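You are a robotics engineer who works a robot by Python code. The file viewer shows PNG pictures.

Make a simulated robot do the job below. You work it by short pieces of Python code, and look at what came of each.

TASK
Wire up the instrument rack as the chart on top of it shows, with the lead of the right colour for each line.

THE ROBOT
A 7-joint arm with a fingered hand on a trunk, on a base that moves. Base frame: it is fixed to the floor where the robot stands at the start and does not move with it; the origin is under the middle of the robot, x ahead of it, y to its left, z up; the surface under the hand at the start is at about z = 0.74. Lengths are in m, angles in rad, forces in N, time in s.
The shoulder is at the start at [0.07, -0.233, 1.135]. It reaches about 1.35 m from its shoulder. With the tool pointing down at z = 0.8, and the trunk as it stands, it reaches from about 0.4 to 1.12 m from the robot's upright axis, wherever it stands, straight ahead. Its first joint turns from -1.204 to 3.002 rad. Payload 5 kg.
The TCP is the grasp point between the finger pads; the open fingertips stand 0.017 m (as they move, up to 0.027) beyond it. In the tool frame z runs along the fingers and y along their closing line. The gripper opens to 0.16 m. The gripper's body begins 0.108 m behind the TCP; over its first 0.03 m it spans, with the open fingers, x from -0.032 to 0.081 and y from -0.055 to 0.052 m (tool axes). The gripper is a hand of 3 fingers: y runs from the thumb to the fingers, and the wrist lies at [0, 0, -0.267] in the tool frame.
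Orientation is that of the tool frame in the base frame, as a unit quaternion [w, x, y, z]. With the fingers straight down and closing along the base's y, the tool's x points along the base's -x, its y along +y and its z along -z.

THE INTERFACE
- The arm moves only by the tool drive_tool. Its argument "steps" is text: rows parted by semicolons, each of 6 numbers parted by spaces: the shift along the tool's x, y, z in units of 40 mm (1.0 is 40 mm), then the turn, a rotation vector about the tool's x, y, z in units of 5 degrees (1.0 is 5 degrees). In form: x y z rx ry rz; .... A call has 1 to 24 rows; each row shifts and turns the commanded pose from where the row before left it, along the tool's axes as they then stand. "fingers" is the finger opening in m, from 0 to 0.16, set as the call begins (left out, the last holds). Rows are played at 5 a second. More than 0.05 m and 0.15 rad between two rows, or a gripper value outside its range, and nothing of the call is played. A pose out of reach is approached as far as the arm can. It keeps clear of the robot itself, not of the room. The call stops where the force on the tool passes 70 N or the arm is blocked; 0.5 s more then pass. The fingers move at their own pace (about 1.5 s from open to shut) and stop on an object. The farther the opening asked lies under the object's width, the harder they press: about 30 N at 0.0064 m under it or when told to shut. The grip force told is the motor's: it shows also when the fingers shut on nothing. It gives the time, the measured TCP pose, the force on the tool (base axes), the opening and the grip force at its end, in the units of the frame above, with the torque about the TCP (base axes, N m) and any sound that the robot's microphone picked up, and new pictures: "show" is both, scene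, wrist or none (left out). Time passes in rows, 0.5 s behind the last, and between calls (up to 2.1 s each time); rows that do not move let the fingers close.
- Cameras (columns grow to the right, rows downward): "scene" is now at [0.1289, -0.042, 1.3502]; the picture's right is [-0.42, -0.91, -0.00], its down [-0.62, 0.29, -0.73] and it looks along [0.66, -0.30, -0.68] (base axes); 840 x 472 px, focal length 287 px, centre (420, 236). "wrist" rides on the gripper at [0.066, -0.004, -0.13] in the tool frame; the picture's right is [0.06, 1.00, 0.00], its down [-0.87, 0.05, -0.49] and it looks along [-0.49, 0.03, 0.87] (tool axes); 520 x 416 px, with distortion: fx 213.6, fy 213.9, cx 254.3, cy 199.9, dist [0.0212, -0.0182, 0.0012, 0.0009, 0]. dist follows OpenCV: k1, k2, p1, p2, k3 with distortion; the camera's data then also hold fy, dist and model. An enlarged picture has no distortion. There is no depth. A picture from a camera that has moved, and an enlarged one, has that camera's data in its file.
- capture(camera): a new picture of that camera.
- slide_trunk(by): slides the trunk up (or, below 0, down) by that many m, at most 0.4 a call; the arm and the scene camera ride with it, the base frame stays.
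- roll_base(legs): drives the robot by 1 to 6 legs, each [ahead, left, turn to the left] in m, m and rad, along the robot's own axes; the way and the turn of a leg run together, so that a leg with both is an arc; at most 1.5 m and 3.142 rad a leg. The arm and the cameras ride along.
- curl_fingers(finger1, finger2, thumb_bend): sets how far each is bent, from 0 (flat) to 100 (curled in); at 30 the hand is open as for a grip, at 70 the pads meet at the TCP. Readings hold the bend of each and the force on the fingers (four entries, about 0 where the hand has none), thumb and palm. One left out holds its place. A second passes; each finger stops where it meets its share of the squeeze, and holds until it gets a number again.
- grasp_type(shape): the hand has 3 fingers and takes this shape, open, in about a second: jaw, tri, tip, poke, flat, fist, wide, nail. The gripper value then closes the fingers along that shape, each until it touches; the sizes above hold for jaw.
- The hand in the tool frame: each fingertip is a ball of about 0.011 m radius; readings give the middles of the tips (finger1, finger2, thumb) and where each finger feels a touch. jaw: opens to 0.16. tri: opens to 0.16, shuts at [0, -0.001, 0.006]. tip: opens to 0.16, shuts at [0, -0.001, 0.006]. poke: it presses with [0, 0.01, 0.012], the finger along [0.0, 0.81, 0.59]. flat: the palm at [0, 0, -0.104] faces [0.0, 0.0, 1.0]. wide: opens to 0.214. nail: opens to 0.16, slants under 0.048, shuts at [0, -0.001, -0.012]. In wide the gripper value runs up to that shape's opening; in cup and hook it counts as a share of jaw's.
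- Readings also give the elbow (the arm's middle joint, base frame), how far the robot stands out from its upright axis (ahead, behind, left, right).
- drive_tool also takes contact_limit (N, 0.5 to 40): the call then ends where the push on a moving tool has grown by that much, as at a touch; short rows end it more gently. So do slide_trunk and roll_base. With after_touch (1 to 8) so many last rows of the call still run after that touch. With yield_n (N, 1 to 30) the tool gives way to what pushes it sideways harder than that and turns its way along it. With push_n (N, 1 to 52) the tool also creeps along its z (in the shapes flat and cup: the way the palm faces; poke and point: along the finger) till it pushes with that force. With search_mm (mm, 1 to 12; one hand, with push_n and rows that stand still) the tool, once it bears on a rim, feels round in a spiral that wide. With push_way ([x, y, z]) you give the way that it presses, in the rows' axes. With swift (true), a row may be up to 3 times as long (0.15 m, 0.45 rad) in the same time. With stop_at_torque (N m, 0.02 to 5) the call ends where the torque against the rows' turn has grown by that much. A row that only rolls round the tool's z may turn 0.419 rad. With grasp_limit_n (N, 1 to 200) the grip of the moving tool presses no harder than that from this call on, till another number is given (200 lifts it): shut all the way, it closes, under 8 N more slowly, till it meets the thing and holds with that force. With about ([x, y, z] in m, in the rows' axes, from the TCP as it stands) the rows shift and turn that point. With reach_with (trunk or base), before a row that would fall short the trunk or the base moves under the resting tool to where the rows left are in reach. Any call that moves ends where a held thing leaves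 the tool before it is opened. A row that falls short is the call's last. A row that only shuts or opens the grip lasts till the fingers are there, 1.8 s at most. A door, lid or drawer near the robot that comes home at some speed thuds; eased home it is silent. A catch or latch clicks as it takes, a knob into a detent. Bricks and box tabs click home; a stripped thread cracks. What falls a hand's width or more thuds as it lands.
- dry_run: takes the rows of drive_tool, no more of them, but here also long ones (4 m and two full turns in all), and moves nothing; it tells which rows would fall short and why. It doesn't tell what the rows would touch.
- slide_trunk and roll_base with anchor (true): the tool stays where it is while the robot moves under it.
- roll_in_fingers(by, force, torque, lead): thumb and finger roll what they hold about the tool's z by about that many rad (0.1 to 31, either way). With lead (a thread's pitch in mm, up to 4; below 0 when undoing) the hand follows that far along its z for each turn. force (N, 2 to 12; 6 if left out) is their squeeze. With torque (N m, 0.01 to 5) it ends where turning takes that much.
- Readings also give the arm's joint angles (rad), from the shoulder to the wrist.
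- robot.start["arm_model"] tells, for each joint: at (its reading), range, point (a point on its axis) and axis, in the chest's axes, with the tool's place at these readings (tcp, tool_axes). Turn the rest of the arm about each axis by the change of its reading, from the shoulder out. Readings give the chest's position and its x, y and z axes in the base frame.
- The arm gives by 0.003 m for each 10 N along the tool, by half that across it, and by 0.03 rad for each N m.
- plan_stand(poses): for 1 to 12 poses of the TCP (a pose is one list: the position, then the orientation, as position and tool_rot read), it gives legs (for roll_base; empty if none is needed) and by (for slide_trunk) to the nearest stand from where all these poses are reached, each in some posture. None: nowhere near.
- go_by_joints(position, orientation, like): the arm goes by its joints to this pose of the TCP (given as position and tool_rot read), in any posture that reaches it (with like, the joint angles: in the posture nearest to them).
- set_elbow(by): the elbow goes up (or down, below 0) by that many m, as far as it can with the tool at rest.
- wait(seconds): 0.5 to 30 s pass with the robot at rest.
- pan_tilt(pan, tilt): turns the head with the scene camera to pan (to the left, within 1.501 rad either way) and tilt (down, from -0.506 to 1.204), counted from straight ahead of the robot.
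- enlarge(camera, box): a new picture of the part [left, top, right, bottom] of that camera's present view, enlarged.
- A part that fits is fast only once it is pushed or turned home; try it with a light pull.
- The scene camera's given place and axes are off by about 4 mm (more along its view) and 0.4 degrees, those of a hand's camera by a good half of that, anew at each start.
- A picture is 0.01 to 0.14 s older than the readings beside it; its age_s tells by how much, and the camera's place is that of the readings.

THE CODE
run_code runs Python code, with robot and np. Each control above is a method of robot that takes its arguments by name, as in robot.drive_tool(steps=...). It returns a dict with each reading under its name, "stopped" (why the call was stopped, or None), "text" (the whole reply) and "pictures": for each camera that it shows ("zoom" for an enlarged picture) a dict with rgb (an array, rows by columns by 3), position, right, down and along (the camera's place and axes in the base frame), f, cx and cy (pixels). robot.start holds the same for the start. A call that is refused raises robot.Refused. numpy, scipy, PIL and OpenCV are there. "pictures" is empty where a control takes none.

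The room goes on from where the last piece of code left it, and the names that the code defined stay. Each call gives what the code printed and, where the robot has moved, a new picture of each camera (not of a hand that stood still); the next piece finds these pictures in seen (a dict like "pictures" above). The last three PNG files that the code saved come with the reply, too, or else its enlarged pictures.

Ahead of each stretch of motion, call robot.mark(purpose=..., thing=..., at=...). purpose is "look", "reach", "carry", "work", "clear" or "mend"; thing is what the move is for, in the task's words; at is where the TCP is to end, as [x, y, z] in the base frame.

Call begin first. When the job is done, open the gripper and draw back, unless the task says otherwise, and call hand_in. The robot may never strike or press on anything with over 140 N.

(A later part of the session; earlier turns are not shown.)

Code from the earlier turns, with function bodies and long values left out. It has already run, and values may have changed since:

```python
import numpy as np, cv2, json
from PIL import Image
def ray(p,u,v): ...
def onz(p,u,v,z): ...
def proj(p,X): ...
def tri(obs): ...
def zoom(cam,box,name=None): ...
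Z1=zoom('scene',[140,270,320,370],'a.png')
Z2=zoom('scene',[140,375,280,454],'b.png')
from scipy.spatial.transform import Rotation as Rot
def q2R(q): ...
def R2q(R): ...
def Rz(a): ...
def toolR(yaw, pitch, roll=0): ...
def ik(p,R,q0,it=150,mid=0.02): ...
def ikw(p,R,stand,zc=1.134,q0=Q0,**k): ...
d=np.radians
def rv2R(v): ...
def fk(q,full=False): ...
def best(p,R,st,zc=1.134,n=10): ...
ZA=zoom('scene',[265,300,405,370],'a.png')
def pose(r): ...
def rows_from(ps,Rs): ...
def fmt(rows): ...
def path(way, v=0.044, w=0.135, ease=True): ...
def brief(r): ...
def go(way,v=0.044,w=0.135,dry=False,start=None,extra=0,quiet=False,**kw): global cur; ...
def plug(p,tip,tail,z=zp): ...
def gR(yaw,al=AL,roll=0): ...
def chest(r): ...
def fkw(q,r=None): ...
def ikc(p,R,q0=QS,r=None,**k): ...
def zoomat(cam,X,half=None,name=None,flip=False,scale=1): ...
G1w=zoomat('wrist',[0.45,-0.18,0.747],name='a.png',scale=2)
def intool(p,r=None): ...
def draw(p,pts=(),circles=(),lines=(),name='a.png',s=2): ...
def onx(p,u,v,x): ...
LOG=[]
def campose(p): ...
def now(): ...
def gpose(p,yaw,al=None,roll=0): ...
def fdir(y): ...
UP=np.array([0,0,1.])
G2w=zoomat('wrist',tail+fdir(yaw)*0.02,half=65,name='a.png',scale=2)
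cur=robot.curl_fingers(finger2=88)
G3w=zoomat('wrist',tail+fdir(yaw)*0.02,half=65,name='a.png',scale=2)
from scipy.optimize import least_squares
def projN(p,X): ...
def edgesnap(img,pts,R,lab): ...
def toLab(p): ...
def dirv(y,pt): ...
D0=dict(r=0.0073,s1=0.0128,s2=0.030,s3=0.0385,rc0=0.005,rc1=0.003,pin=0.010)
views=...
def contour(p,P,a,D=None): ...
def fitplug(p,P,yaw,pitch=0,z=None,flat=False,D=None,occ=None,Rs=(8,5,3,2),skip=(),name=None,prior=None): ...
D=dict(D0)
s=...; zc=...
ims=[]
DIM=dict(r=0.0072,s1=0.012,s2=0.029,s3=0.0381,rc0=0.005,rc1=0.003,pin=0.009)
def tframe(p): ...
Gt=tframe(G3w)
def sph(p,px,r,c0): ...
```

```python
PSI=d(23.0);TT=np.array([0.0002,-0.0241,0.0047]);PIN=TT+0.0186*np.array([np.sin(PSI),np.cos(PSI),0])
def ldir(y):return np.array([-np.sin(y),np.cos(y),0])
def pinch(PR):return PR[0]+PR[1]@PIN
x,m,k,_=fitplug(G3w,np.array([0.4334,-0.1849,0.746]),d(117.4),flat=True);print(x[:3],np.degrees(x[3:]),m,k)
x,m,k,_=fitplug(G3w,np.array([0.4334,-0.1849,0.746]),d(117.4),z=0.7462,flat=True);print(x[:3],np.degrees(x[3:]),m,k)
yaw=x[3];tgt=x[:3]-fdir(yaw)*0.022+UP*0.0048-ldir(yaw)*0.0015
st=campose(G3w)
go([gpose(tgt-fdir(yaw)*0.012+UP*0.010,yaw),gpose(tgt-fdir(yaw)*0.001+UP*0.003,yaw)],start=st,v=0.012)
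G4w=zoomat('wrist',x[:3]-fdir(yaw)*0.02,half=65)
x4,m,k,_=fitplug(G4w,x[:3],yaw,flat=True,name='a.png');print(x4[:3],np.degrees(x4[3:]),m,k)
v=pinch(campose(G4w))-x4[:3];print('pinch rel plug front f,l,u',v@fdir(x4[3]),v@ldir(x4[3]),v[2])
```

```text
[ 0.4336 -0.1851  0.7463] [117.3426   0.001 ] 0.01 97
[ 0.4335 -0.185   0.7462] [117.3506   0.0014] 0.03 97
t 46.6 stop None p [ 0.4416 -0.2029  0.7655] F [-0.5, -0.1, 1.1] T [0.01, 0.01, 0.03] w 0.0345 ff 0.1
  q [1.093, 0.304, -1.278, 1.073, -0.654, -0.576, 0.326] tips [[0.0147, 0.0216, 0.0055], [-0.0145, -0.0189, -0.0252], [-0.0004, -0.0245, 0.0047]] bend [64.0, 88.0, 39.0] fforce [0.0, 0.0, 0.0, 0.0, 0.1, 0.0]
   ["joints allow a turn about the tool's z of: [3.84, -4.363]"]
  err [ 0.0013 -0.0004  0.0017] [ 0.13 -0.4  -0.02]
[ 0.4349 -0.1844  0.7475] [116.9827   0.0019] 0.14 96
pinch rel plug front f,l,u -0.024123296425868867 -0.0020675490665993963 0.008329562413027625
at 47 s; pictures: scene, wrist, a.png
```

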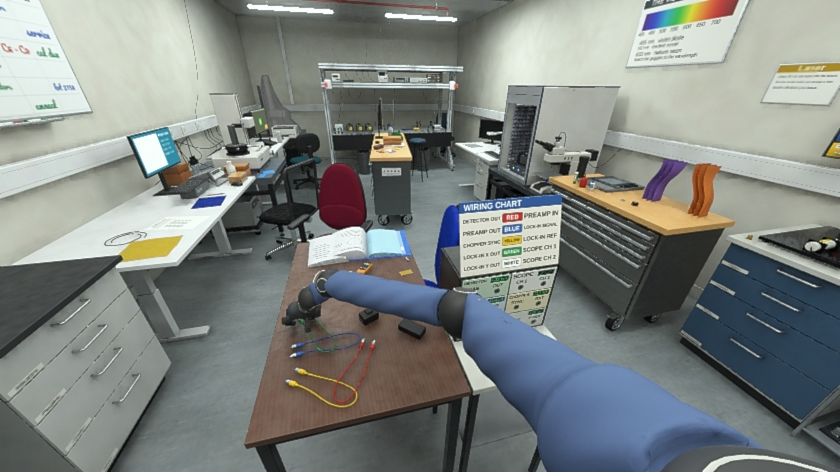

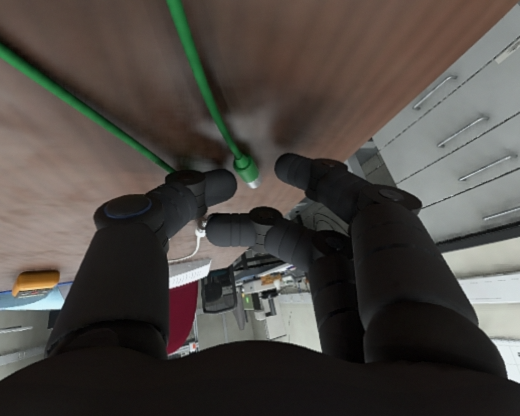

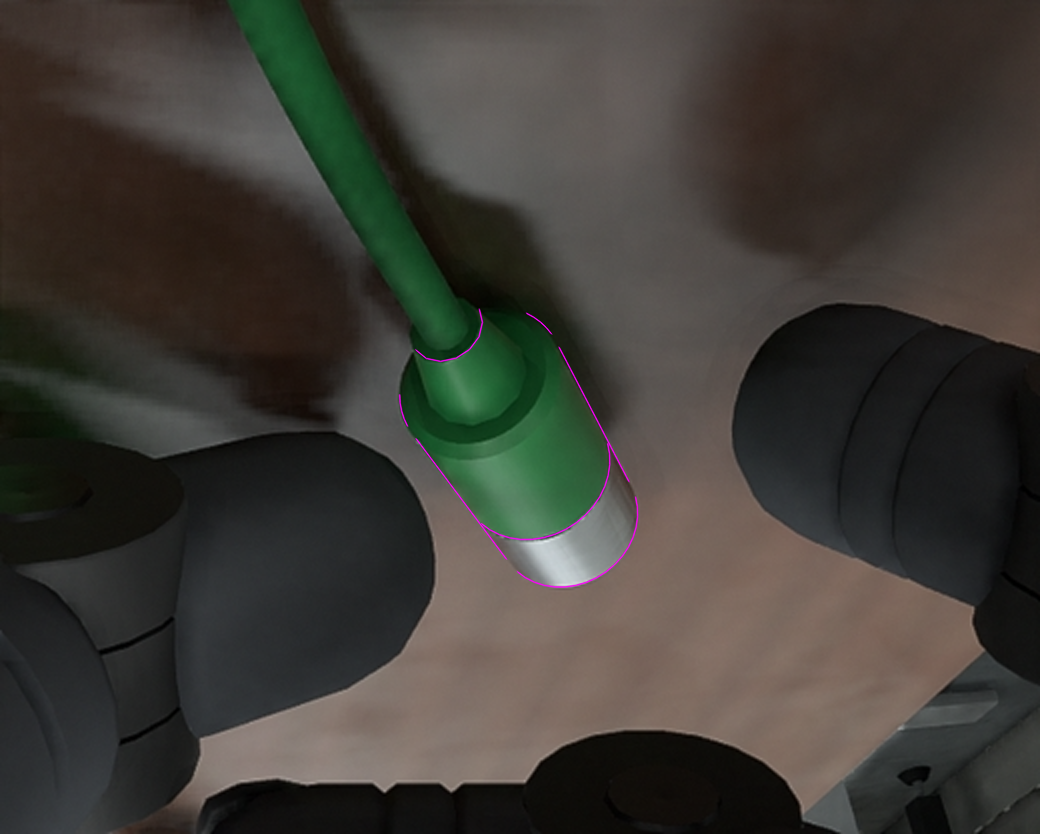

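```python
def move(dv,n=None,step=0.002,R=None,extra=0,quiet=False,**kw):
    global cur
    R=pose(cur)[1] if R is None else R;dv=np.array(dv,float)
    n=n or max(1,int(np.ceil(np.linalg.norm(dv)/step)))
    rows=[np.r_[R.T@dv/n/0.04,0,0,0]]*n+[np.zeros(6)]*extra
    cur=robot.drive_tool(steps=fmt(rows),**kw)
    if not quiet:brief(cur)
    return cur
def rel(name='a.png',P=None,yaw_=None,pitch=0,flat=False,**k):
    PR=now();Rg=PR[1]@Rz(-PSI)
    y=np.arctan2(Rg[0,1]*-1,Rg[1,1]) if yaw_ is None else yaw_
    P=pinch(PR)+fdir(y)*0.022-UP*0.004 if P is None else P
    G=zoomat('wrist',P-fdir(y)*0.018,half=52)
    x,m,kk,_=fitplug(G,P,y,pitch,flat=flat,name=name,**k);a=dirv(*x[3:]);l=ldir(x[3]);u=np.cross(a,l)
    v=pinch(campose(G))-x[:3]
    print('plug front',x[:3],'yaw,pitch',np.degrees(x[3:]).round(1),'fit',m,kk,'| pinch rel front f,l,u mm',(np.array([v@a,v@l,v@u])*1000).round(1),'hand yaw',np.degrees(y).round(1))
    return x,G
move(fdir(yaw)*0.0025+ldir(yaw)*0.0013-UP*0.006,step=0.0015,contact_limit=3)
x,G=rel(flat=True)
```

```text
t 47.7 stop stopped in row 3: the force on the tool changed by as much as was asked; the commanded pose now lies on the row's line, as far along as the tool got p [ 0.4412 -0.2025  0.7625] F [0.0, 0.3, 0.7] T [0.03, -0.01, -0.01] w 0.0341 ff 0.4
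  q [1.091, 0.302, -1.278, 1.07, -0.653, -0.576, 0.325] tips [[0.0147, 0.0216, 0.0055], [-0.0145, -0.0189, -0.0252], [-0.0004, -0.0245, 0.0047]] bend [64.0, 88.0, 39.0] fforce [0.0, 0.0, 0.0, 0.0, 0.1, 0.0]
   ["joints allow a turn about the tool's z of: [3.665, -4.363]", "stopped in row 3: the force on the tool changed by as much as was asked; the commanded pose now lies on the row's line, as far along as the tool got"]
plug front [ 0.433  -0.1787  0.7445] yaw,pitch [120.2   0. ] fit 0.28 34 | pinch rel front f,l,u mm [-29.8   1.8   9.2] hand yaw 117.3
at 48 s; pictures: scene, wrist, a.png
```

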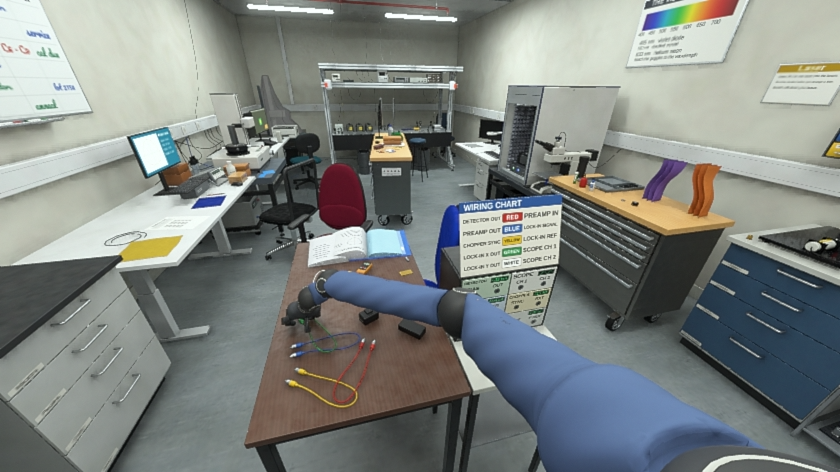

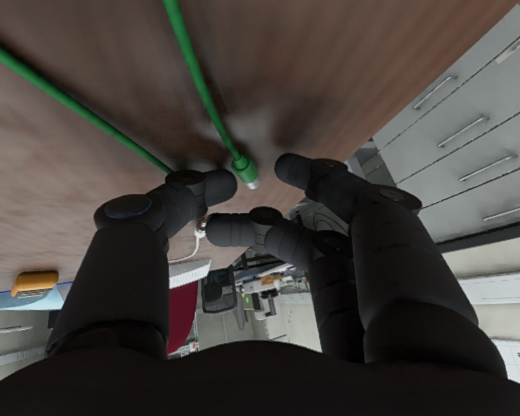

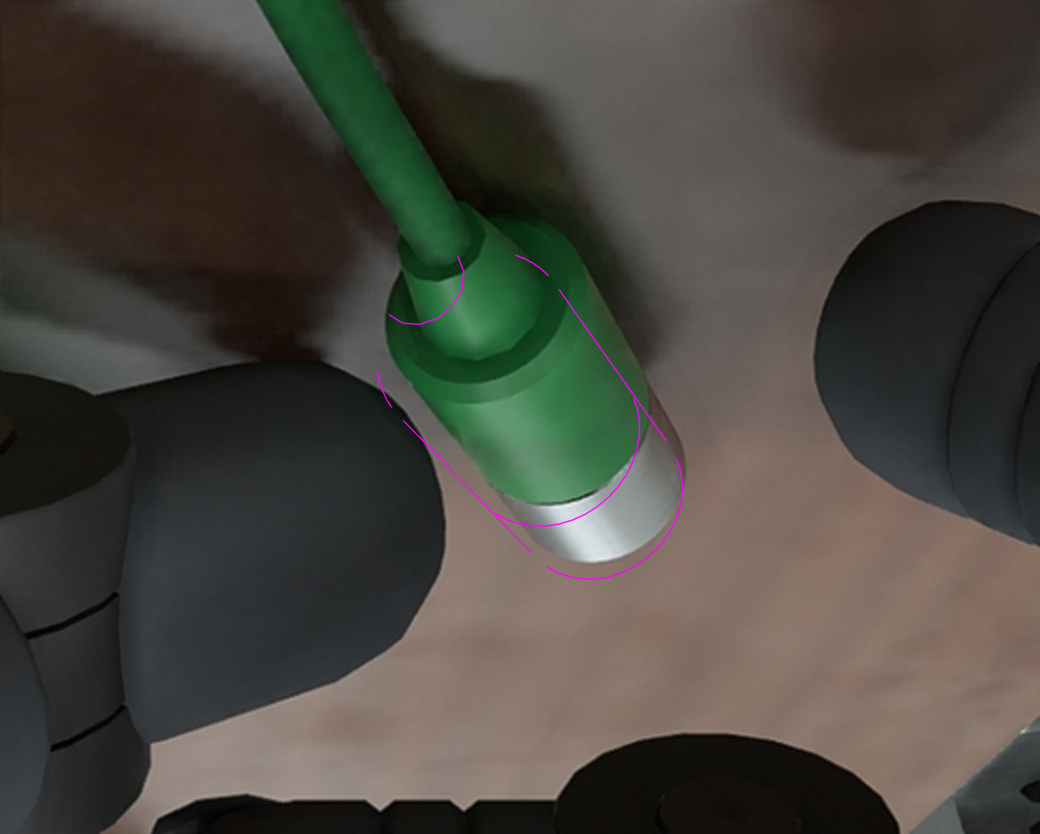

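```python
def gradmaps(p,sig):
    lab=cv2.GaussianBlur(cv2.cvtColor(p['rgb'].astype(np.float32)/255,cv2.COLOR_RGB2Lab),(0,0),sig)
    gx=cv2.Sobel(lab,cv2.CV_32F,1,0)/8;gy=cv2.Sobel(lab,cv2.CV_32F,0,1)/8
    return gx*sig,gy*sig
def coarse(p,P,yaw,pitch,rng_=45,top=4):
    gx,gy=gradmaps(p,2.0);pts=[];ns=[]
    for n,c in contour(p,P,dirv(yaw,pitch)):
        q=projN(p,c);t=np.gradient(q,axis=0);t/=np.linalg.norm(t,axis=1)[:,None];pts.append(q);ns.append(np.stack([-t[:,1],t[:,0]],1))
    pts=np.vstack(pts);ns=np.vstack(ns);o=np.arange(-rng_,rng_+1,2);DX,DY=np.meshgrid(o,o);H,W=gx.shape[:2]
    U=np.clip((pts[:,0][:,None,None]+DX).round().astype(int),0,W-1);V=np.clip((pts[:,1][:,None,None]+DY).round().astype(int),0,H-1)
    g=np.linalg.norm(gx[V,U]*ns[:,0,None,None,None]+gy[V,U]*ns[:,1,None,None,None],axis=-1)
    S=np.minimum(g,6).mean(0);out=[];z=(P-p['position'])@p['along']
    for k in range(top):
        i,j=np.unravel_index(S.argmax(),S.shape);out.append(P+(o[j]*p['right']+o[i]*p['down'])*z/p['f']);S[max(0,i-3):i+4,max(0,j-3):j+4]=0
    return out
def score(p,x):
    gx,gy=gradmaps(p,1.0);s=[]
    for n,c in contour(p,x[:3],dirv(*x[3:])):
        q=projN(p,c);t=np.gradient(q,axis=0);t/=np.linalg.norm(t,axis=1)[:,None];H,W=gx.shape[:2]
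        U=np.clip(q[:,0].round().astype(int),0,W-1);V=np.clip(q[:,1].round().astype(int),0,H-1)
        s.append(np.minimum(np.linalg.norm(-gx[V,U]*t[:,1,None]+gy[V,U]*t[:,0,None],axis=1),5))
    return np.concatenate(s).mean()
def findplug(p,P,yaw,pitch=0,name='a.png',dys=(0,),dps=(0,),rng_=45,**k):
    c=[]
    for dy in dys:
      for dp in dps:
        P1=P-dirv(yaw,pitch)*0.02+dirv(yaw+d(dy),pitch+d(dp))*0.02
        for P2 in coarse(p,P1,yaw+d(dy),pitch+d(dp),rng_,top=2):
            x,m,kk,_=fitplug(p,P2,yaw+d(dy),pitch+d(dp),**k);c.append((score(p,x),x,m,kk))
    c.sort(key=lambda a:-a[0]);sc,x,m,kk=c[0]
    if name:draw(p,lines=[cc for n,cc in contour(p,x[:3],dirv(*x[3:]))],name=name)
    return x,(round(float(sc),2),m,kk)
def handyaw(PR):
    Rg=PR[1]@Rz(-PSI);return np.arctan2(-Rg[0,1],Rg[1,1])
def rel(name='a.png',P=None,yaw_=None,pitch=0,half=52,**k):
    PR=now();y=handyaw(PR) if yaw_ is None else yaw_
    P=pinch(PR)+dirv(y,pitch)*0.022-UP*0.005 if P is None else P
    G=zoomat('wrist',P-fdir(y)*0.018,half=half)
    x,q=findplug(G,P,y,pitch,name=name,**k);a=dirv(*x[3:]);l=ldir(x[3]);u=np.cross(a,l)
    v=pinch(campose(G))-x[:3]
    print('plug front',x[:3],'yaw,pitch',np.degrees(x[3:]).round(1),'fit',q,'| pinch rel front f,l,u mm',(np.array([v@a,v@l,v@u])*1000).round(1),'hand yaw',np.degrees(handyaw(PR)).round(1))
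    return x,G
x,G=rel(flat=True)
z=zoomat('scene',x[:3],name='b.png')
print(cur['text'])
```

```text
plug front [ 0.4345 -0.1844  0.7457] yaw,pitch [117.3   0. ] fit (4.51, 0.02, 98) | pinch rel front f,l,u mm [-24.2  -1.    8.1] hand yaw 117.3
time: 47.7
position: [0.4412, -0.2025, 0.7625]
tool_rot: [-0.12, 0.69, -0.638, -0.319]
contact_force: [0.0, 0.3, 0.7]
wrist_torque: [0.03, -0.01, -0.01]
width: 0.0341
finger_force: 0.4
shape: fingers
bend: [64.0, 88.0, 39.0]
finger forces: [0.0, 0.0, 0.0, 0.0, 0.1, 0.0]
fingertips: [[0.0147, 0.0216, 0.0055], [-0.0145, -0.0189, -0.0252], [-0.0004, -0.0245, 0.0047]]
joint angles: [1.091, 0.302, -1.278, 1.07, -0.653, -0.576, 0.325]
elbow: [0.8867, -0.6813, 1.0927]
joints allow a turn about the tool's z of: [3.665, -4.363]
trunk travel left (down, up): [-0.726, 0.214]
robot x, y, heading: [0.6085, -1.2893, 1.721]
stands out: [1.123, 0.28, 0.28, 0.466]
chest position: [0.6098, -1.2825, 1.335]
chest axes: [[-0.1481, 0.989, -0.0056], [-0.989, -0.1481, 0.0026], [0.0018, 0.0059, 1.0]]
head pan, tilt: [-0.45, 0.482]
stopped in row 3: the force on the tool changed by as much as was asked; the commanded pose now lies on the row's line, as far along as the tool got
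at 48 s; pictures: a.png, b.png
```

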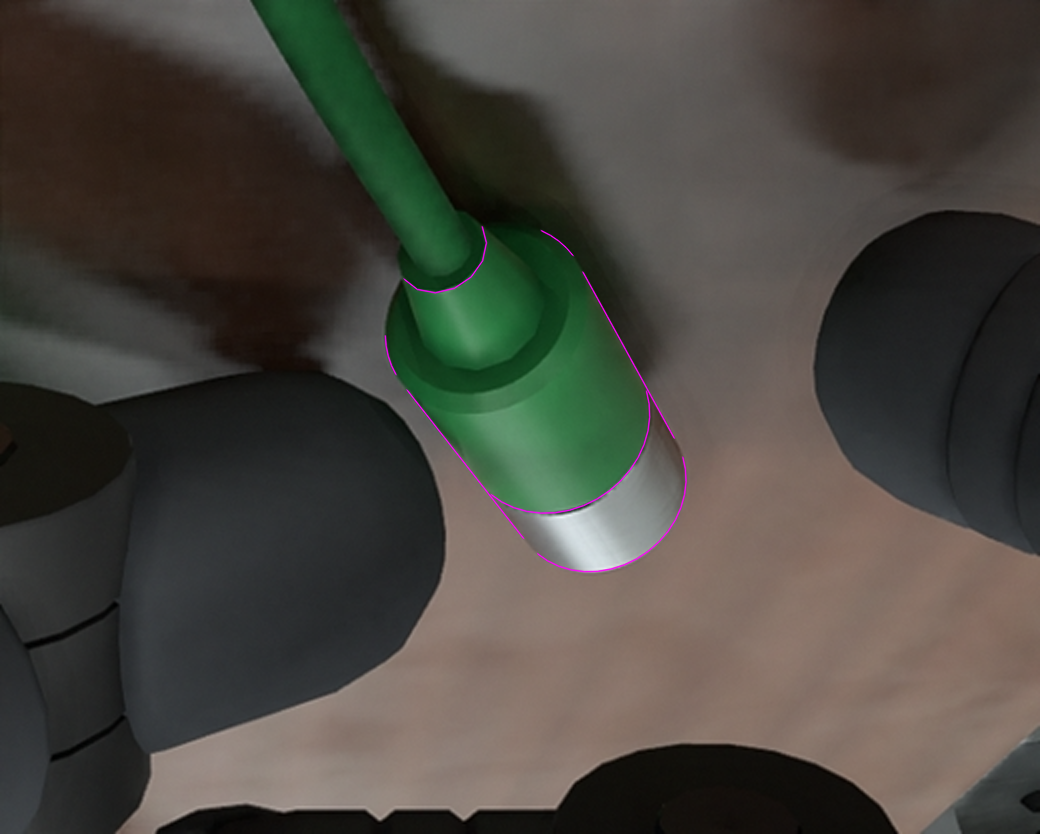

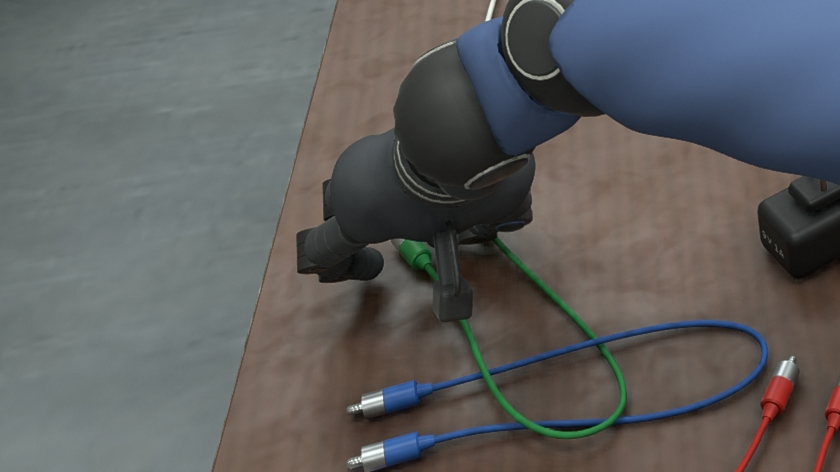

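```python
def moves(dvs,R=None,quiet=False,**kw):
    global cur
    R=pose(cur)[1] if R is None else R
    cur=robot.drive_tool(steps=fmt([np.r_[R.T@np.array(dv)/0.04,0,0,0] for dv in dvs]),**kw)
    if not quiet:brief(cur)
    return cur
f_,l_=fdir(yaw),ldir(yaw)
moves([-l_*0.002,-l_*0.002-UP*0.0005,-l_*0.002-UP*0.001,l_*0.003+f_*0.001-UP*0.0005,l_*0.003+f_*0.001-UP*0.0007,-UP*0.001,-UP*0.001],contact_limit=5)
x,G=rel(flat=True)
```

```text
t 49.6 stop stopped in row 7: the force on the tool changed by as much as was asked; the commanded pose now lies on the row's line, as far along as the tool got p [ 0.4394 -0.199   0.764 ] F [0.1, 0.4, 1.5] T [-0.01, 0.0, 0.0] w 0.0339 ff 0.1
  q [1.093, 0.295, -1.276, 1.058, -0.651, -0.572, 0.319] tips [[0.0147, 0.0216, 0.0055], [-0.0145, -0.0189, -0.0252], [0.0004, -0.0241, 0.0038]] bend [64.0, 88.0, 39.0] fforce [0.0, 0.0, 0.0, 0.0, 0.8, 0.0]
   ['touch: [-, -, [0.0072, -0.0228, 0.0177]]', "joints allow a turn about the tool's z of: [3.665, -4.363]", "stopped in row 7: the force on the tool changed by as much as was asked; the commanded pose now lies on the row's line, as far along as the tool got"]
plug front [ 0.4346 -0.1842  0.7463] yaw,pitch [117.5   0. ] fit (4.54, 0.03, 98) | pinch rel front f,l,u mm [-21.1  -0.7   7.8] hand yaw 117.4
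at 50 s; pictures: scene, wrist, a.png
```

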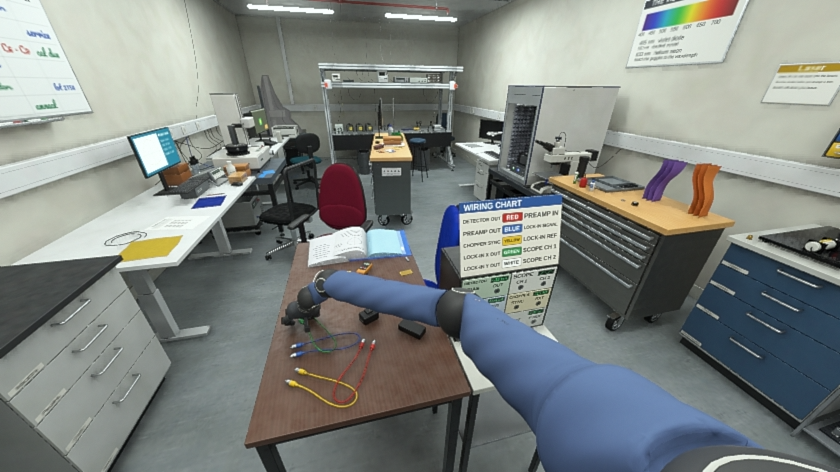

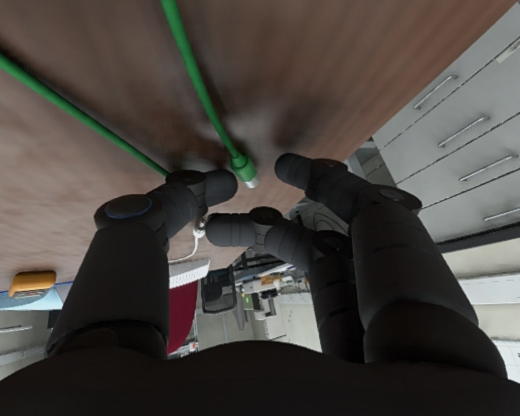

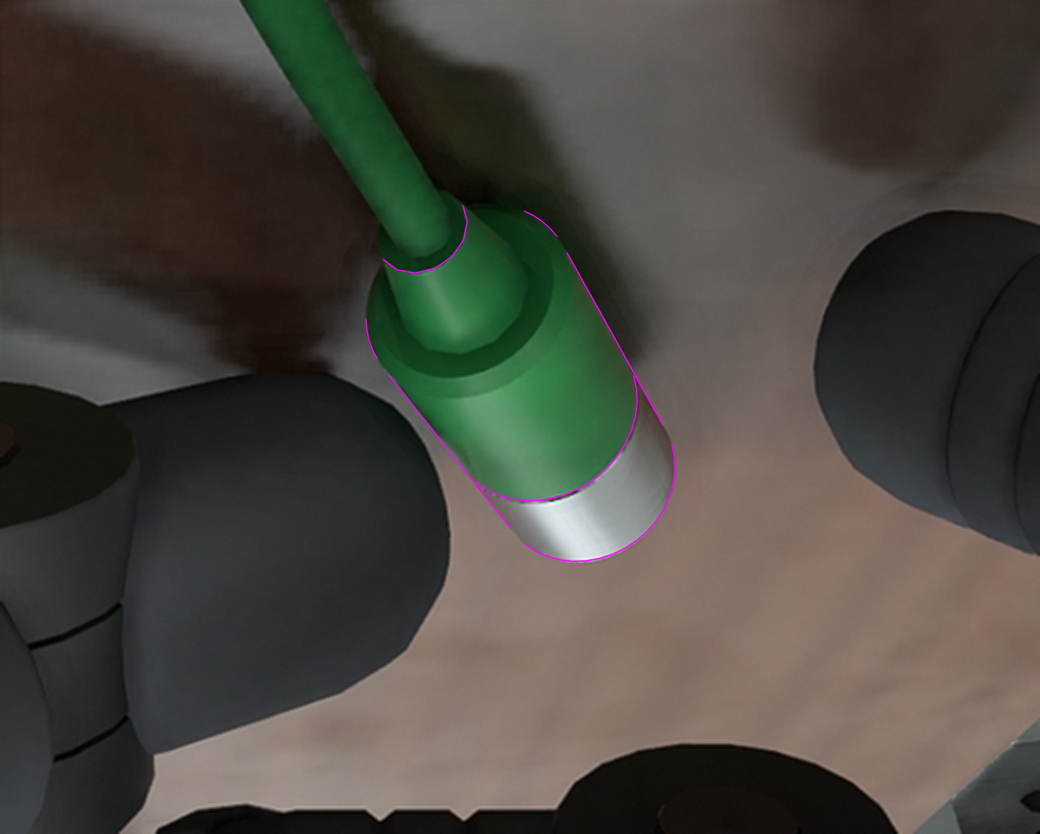

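```python
cur=robot.curl_fingers(finger1=78);brief(cur)
x,G=rel(dys=(-8,0,8))
```

```text
t 50.9 stop None p [ 0.4387 -0.1993  0.7633] F [0.8, -0.3, 2.6] T [0.06, -0.05, 0.0] w 0.0106 ff 1.6
  q [1.093, 0.297, -1.276, 1.058, -0.653, -0.572, 0.319] tips [[0.0159, -0.0178, -0.0153], [-0.0145, -0.0189, -0.0252], [0.0004, -0.0246, 0.0053]] bend [84.0, 88.0, 39.0] fforce [0.0, 0.0, 0.0, 0.0, 2.6, 0.0]
   ['mean force: [-0.41, 0.25, 2.14]', 'touch: [-, -, [0.0067, -0.0228, 0.0169]]']
plug front [ 0.4306 -0.1686  0.7515] yaw,pitch [105.3   2.8] fit (1.05, 0.44, 43) | pinch rel front f,l,u mm [-37.3  -4.8   3.6] hand yaw 117.3
at 51 s; pictures: scene, wrist, a.png
```

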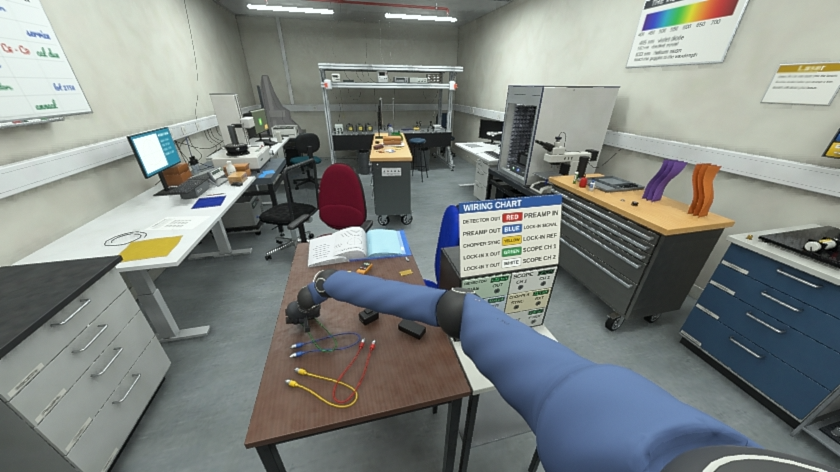

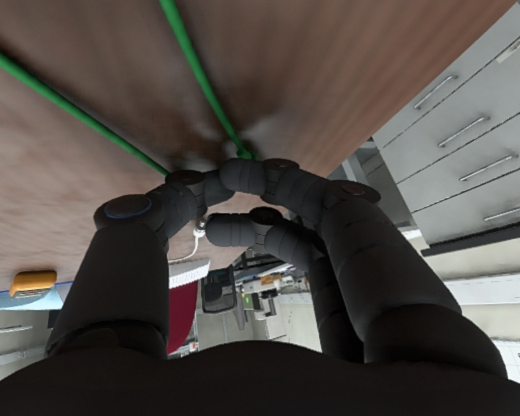

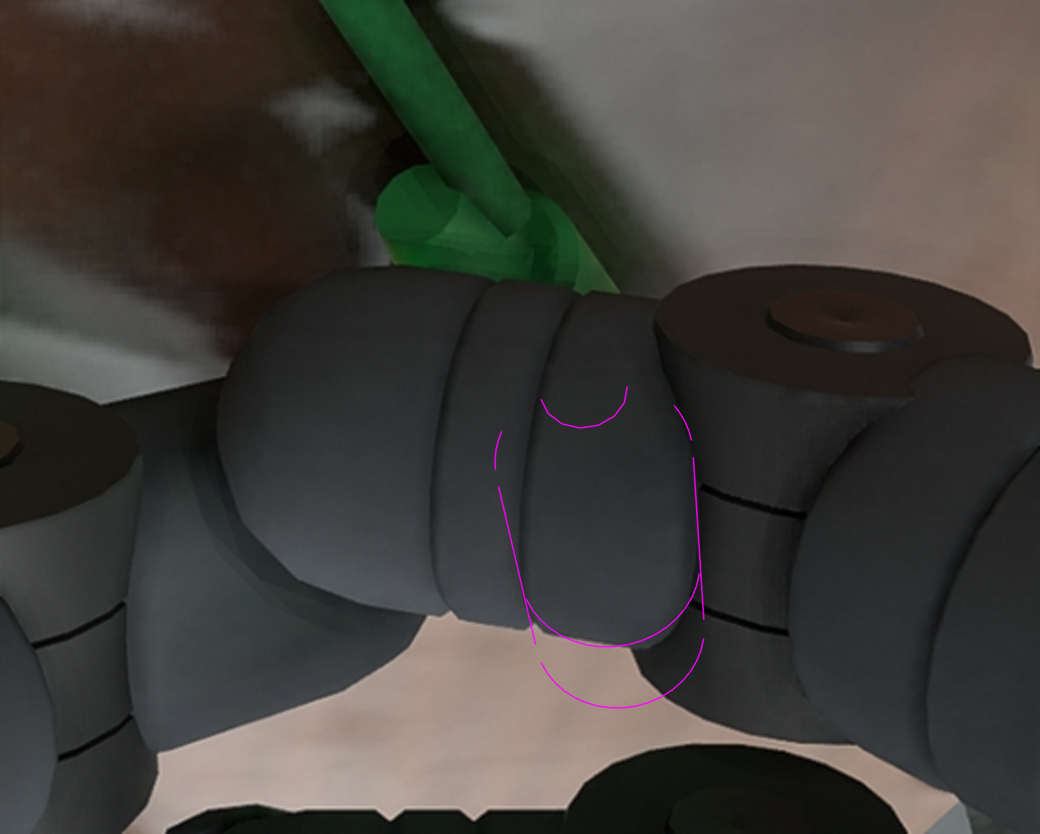

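```python
robot.mark(purpose='mend',thing='green lead, first plug: missed grip',at=[float(v) for v in np.array(cur['position'])+[0,0,0.02]])
move(UP*0.02,n=3,extra=2,fingers=0.009)
cur=robot.curl_fingers(finger1=63,finger2=88);brief(cur)
x,G=rel(P=np.array([0.4346,-0.1842,0.7463]),flat=True,dys=(-10,0,10),half=65)
```

```text
t 52.7 stop None p [ 0.4397 -0.2016  0.7833] F [-0.2, -0.5, -0.5] T [0.01, 0.02, 0.02] w 0.0367 ff 0.0
  q [1.103, 0.304, -1.258, 1.086, -0.686, -0.588, 0.337] tips [[0.0155, 0.0149, 0.0061], [-0.0151, 0.0151, 0.0061], [0.0005, -0.0452, 0.0055]] bend [68.0, 68.0, 54.0] fforce [0.1, 0.0, 0.0, 0.0, 0.1, 0.0]
   ['mean force: [-0.08, -0.11, 0.16]', "joints allow a turn about the tool's z of: [3.84, -4.363]"]
t 54.1 stop None p [ 0.4397 -0.2016  0.7832] F [-0.8, 0.6, 0.2] T [0.01, -0.03, -0.01] w 0.0422 ff 0.1
  q [1.103, 0.304, -1.258, 1.086, -0.686, -0.588, 0.337] tips [[0.0153, 0.0241, 0.0061], [-0.015, -0.0167, -0.0186], [0.0002, -0.0317, 0.0049]] bend [63.0, 85.0, 61.0] fforce [0.1, 0.0, 0.0, 0.0, 0.0, 0.0]
   ['mean force: [-0.02, -0.01, -0.19]']
numpy/_core/fromnumeric.py:3860: RuntimeWarning: Mean of empty slice.
  return _methods._mean(a, axis=axis, dtype=dtype,
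numpy/_core/_methods.py:144: RuntimeWarning: invalid value encountered in scalar divide
  ret = ret.dtype.type(ret / rcount)
plug front [ 0.4446 -0.1822  0.7577] yaw,pitch [114.6  -0. ] fit (0.83, 0.49, 13) | pinch rel front f,l,u mm [-20.2   9.7  16.8] hand yaw 117.3
at 54 s; pictures: scene, wrist, a.png
```

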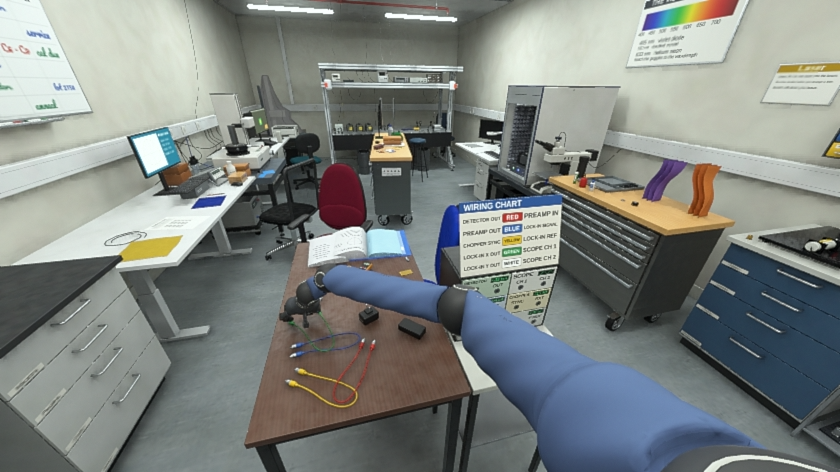

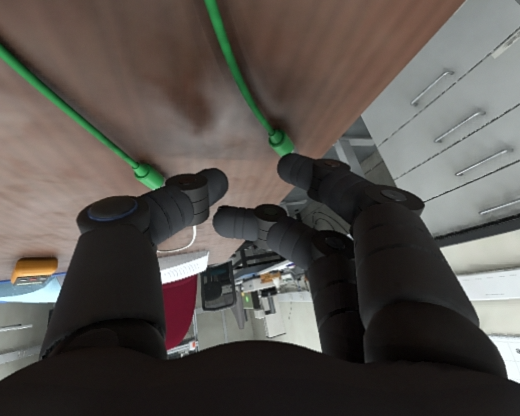

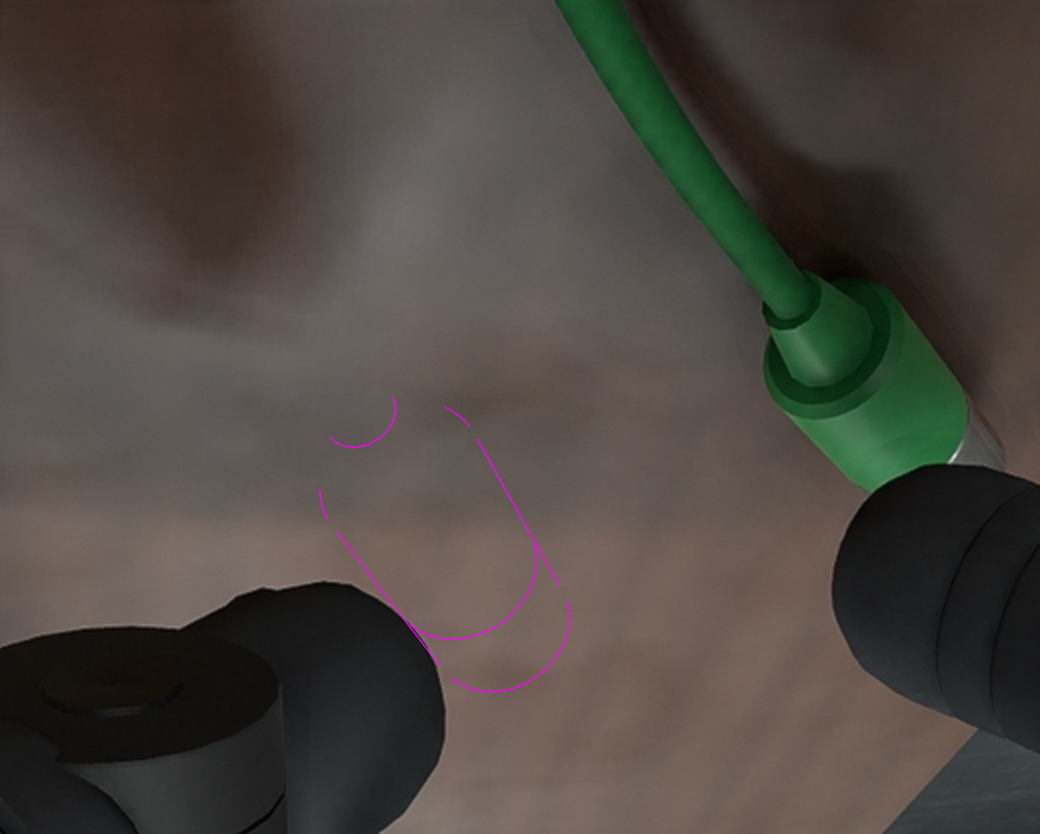

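```python
import warnings;warnings.filterwarnings('ignore')
t0=onz(G,790/2,298/2,0.7462);print(t0)
x,q=findplug(G,t0+fdir(d(124))*0.038,d(124),flat=True,z=0.7462,dys=(-5,0,5));print(x[:3],np.degrees(x[3]),q)
yaw=x[3];g1=x[:3].copy()
go([gpose(g1-fdir(yaw)*0.045+UP*0.042,yaw)],start=now(),v=0.02,quiet=True)
cur=robot.drive_tool(steps='0 0 0 0 0 0',fingers=0.010);brief(cur)
```

```text
[ 0.4205 -0.216   0.7462]
[ 0.3948 -0.1878  0.7462] 132.39150183343986 (3.35, 0.21, 74)
t 57.8 stop None p [ 0.4195 -0.218   0.7991] F [-0.3, -0.3, 1.2] T [0.01, 0.02, 0.0] w 0.0092 ff 0.2
  q [1.127, 0.332, -1.271, 1.096, -0.724, -0.382, 0.173] tips [[0.0149, 0.0071, 0.0032], [-0.0151, 0.0071, 0.0022], [-0.0008, -0.0092, 0.0007]] bend [72.0, 72.0, 68.0] fforce [0.0, 0.0, 0.1, 0.0, 0.0, 0.0]
   ['mean force: [-0.11, 0.09, -0.08]', "joints allow a turn about the tool's z of: [4.189, -4.014]"]
at 58 s; pictures: scene, wrist, a.png
```

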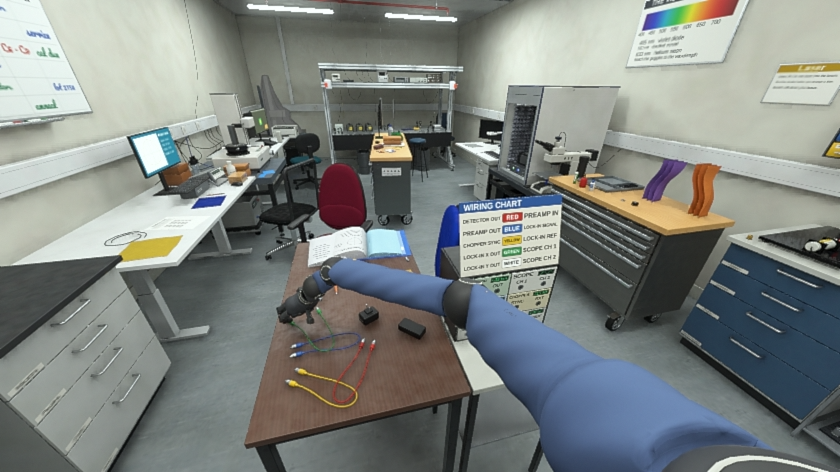

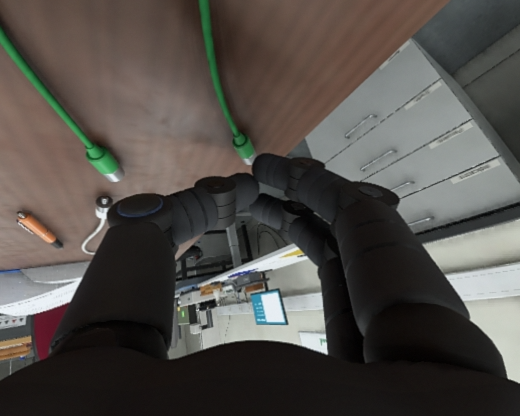

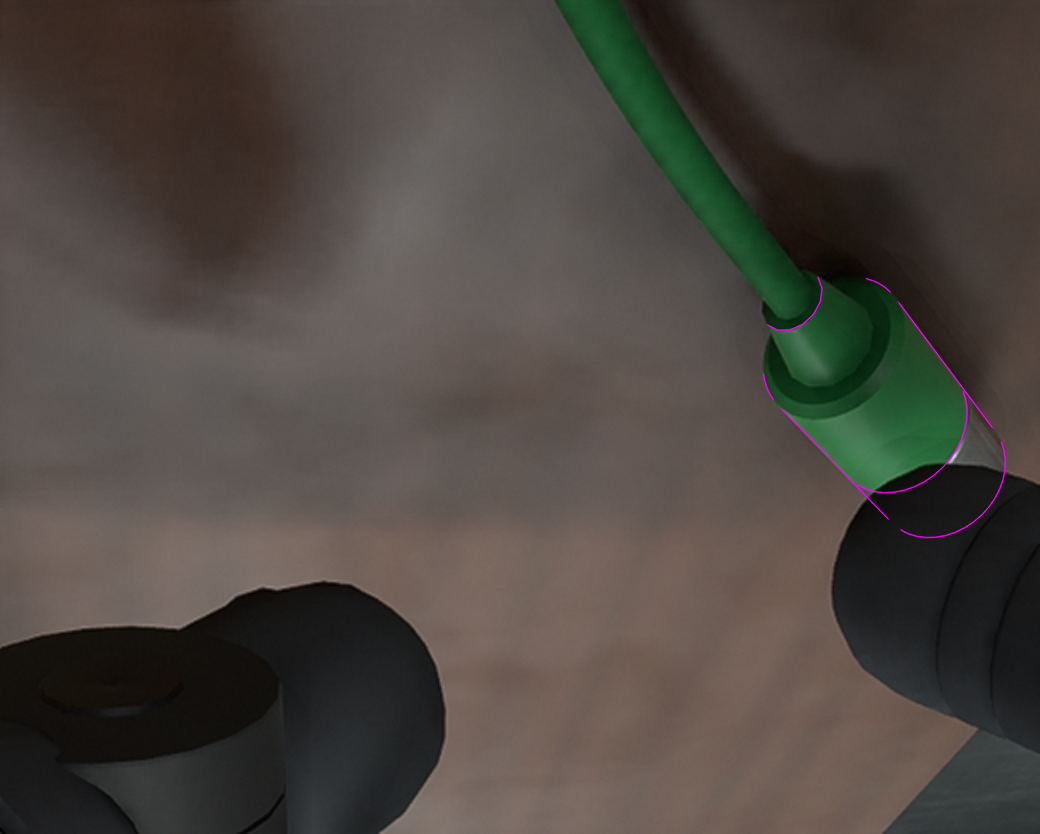

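```python
cur=robot.drive_tool(steps='0 0 0 0 0 0',fingers=0.0135);brief(cur)
```

```text
t 58.4 stop None p [ 0.4195 -0.218   0.7991] F [0.2, -0.3, -0.1] T [0.0, 0.01, 0.0] w 0.0127 ff 0.0
  q [1.127, 0.332, -1.271, 1.094, -0.724, -0.382, 0.173] tips [[0.0151, 0.0177, 0.0061], [-0.0157, 0.017, 0.0073], [0.0, -0.0183, 0.0049]] bend [67.0, 67.0, 67.0] fforce [0.0, 0.0, 0.1, 0.0, 0.0, 0.0]
   ['mean force: [0.05, 0.01, -0.21]', "joints allow a turn about the tool's z of: [4.189, -4.014]"]
at 58 s; pictures: scene, wrist
```

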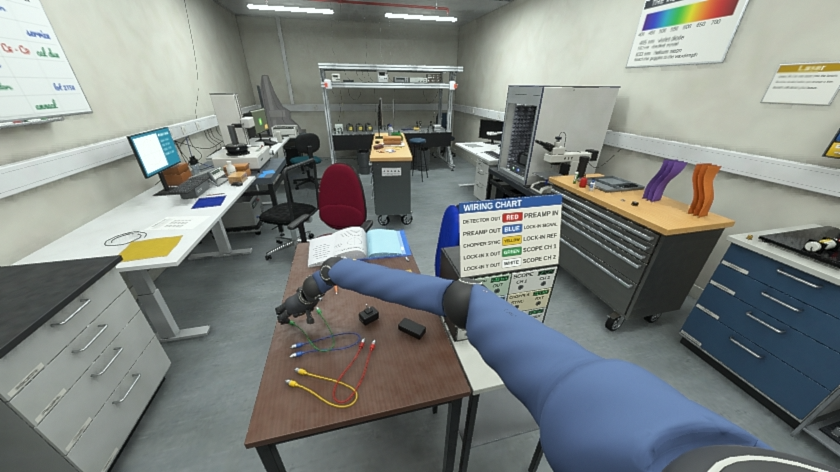

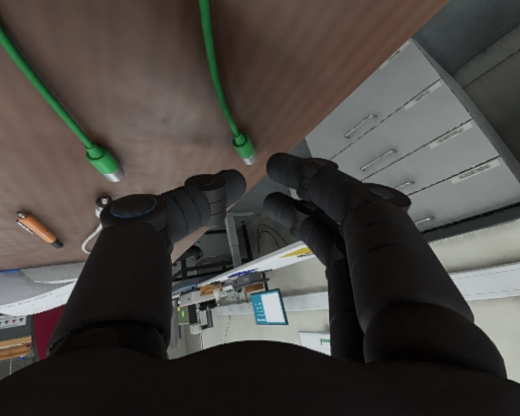

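```python
cur=robot.curl_fingers(finger1=63,finger2=88);brief(cur)
x,G=rel(P=g1,flat=True,half=65)
```

```text
t 59.7 stop None p [ 0.4195 -0.218   0.7991] F [-0.6, -0.3, 0.7] T [0.01, 0.0, -0.02] w 0.0324 ff 0.0
  q [1.127, 0.332, -1.271, 1.096, -0.724, -0.382, 0.173] tips [[0.0147, 0.0252, 0.006], [-0.0149, -0.0111, -0.0123], [-0.0004, -0.0207, 0.0045]] bend [63.0, 81.0, 66.0] fforce [0.1, 0.1, 0.0, 0.0, 0.0, 0.1]
   ['mean force: [0.31, -0.15, -0.12]']
plug front [ 0.3947 -0.1866  0.7465] yaw,pitch [132.4   0. ] fit (4.35, 0.03, 98) | pinch rel front f,l,u mm [-45.   -0.7  42. ] hand yaw 132.5
at 60 s; pictures: scene, wrist, a.png
```

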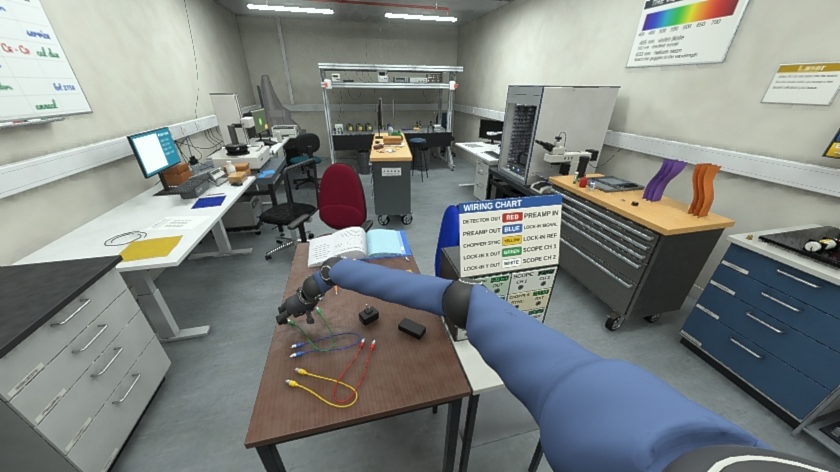

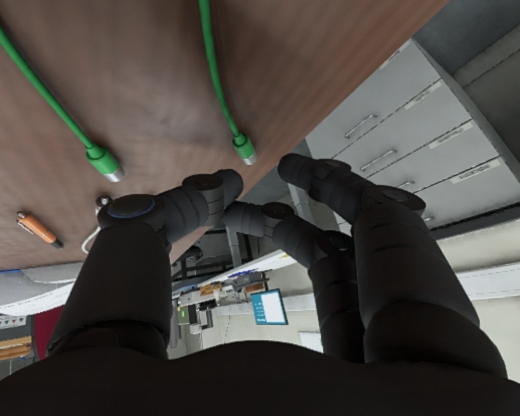

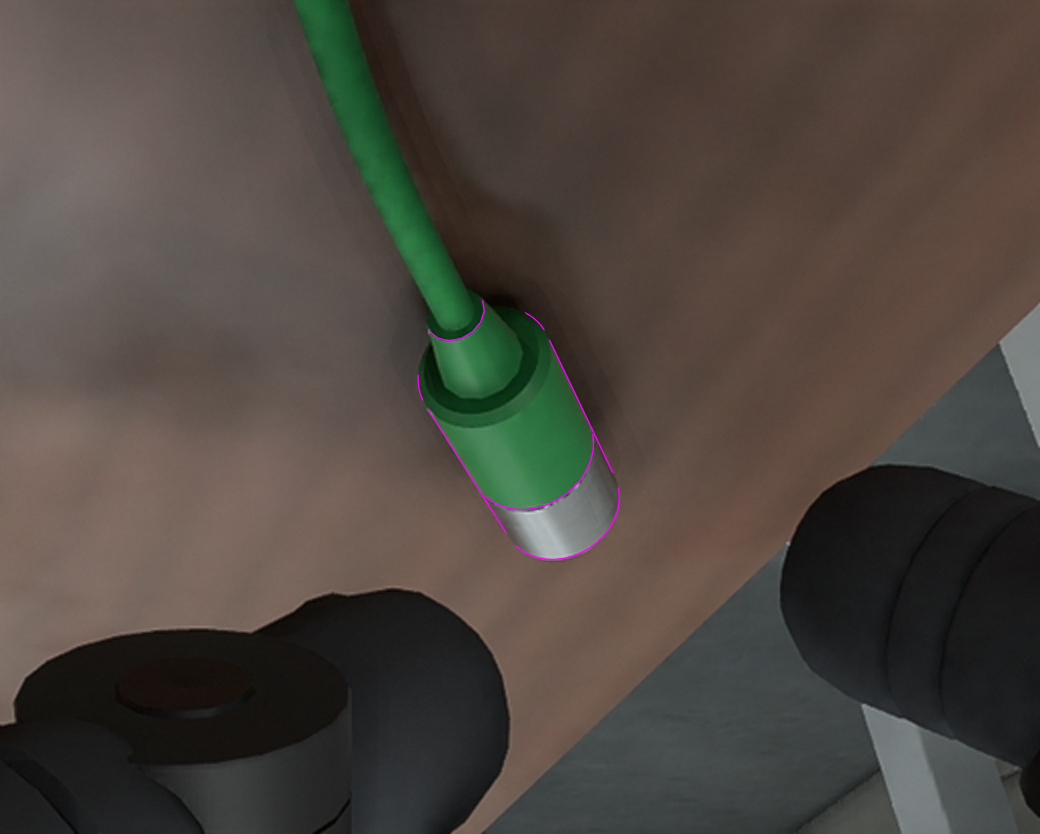

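```python
def setpin(TT_):
    global TT,PIN
    TT=np.array(TT_,float);PIN=TT+0.018*np.array([np.sin(PSI),np.cos(PSI),0])
setpin([0,-0.0190,0.0047])
yaw=x[3];g1=x[:3].copy();tgt=g1-fdir(yaw)*0.0225+UP*0.007-ldir(yaw)*0.0015
robot.mark(purpose='reach',thing='green lead, first plug',at=[float(v) for v in gpose(tgt,yaw)[0]])
go([gpose(tgt-fdir(yaw)*0.008+UP*0.014,yaw),gpose(tgt+UP*0.003,yaw)],start=campose(G),v=0.012,quiet=True)
move(-UP*0.0045,step=0.0015,contact_limit=3)
x,G=rel(flat=True)
```

```text
t 62.5 stop stopped in row 3: the force on the tool changed by as much as was asked; the commanded pose now lies on the row's line, as far along as the tool got p [ 0.4096 -0.1993  0.7619] F [0.1, 0.3, 1.2] T [0.03, -0.02, 0.02] w 0.0299 ff 0.5
  q [1.124, 0.267, -1.292, 0.955, -0.682, -0.339, 0.105] tips [[0.0147, 0.0252, 0.006], [-0.0146, -0.0192, -0.0251], [-0.0007, -0.0177, 0.0055]] bend [63.0, 88.0, 38.0] fforce [0.1, 0.1, 0.1, 0.0, 1.3, 0.1]
   ['touch: [-, -, [0.0076, -0.015, 0.0177]]', "joints allow a turn about the tool's z of: [4.014, -4.014]", "stopped in row 3: the force on the tool changed by as much as was asked; the commanded pose now lies on the row's line, as far along as the tool got"]
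plug front [ 0.3936 -0.187   0.7457] yaw,pitch [132.5   0. ] fit (4.25, 0.04, 98) | pinch rel front f,l,u mm [-22.3  -2.6   7.7] hand yaw 132.6
at 62 s; pictures: scene, wrist, a.png
```

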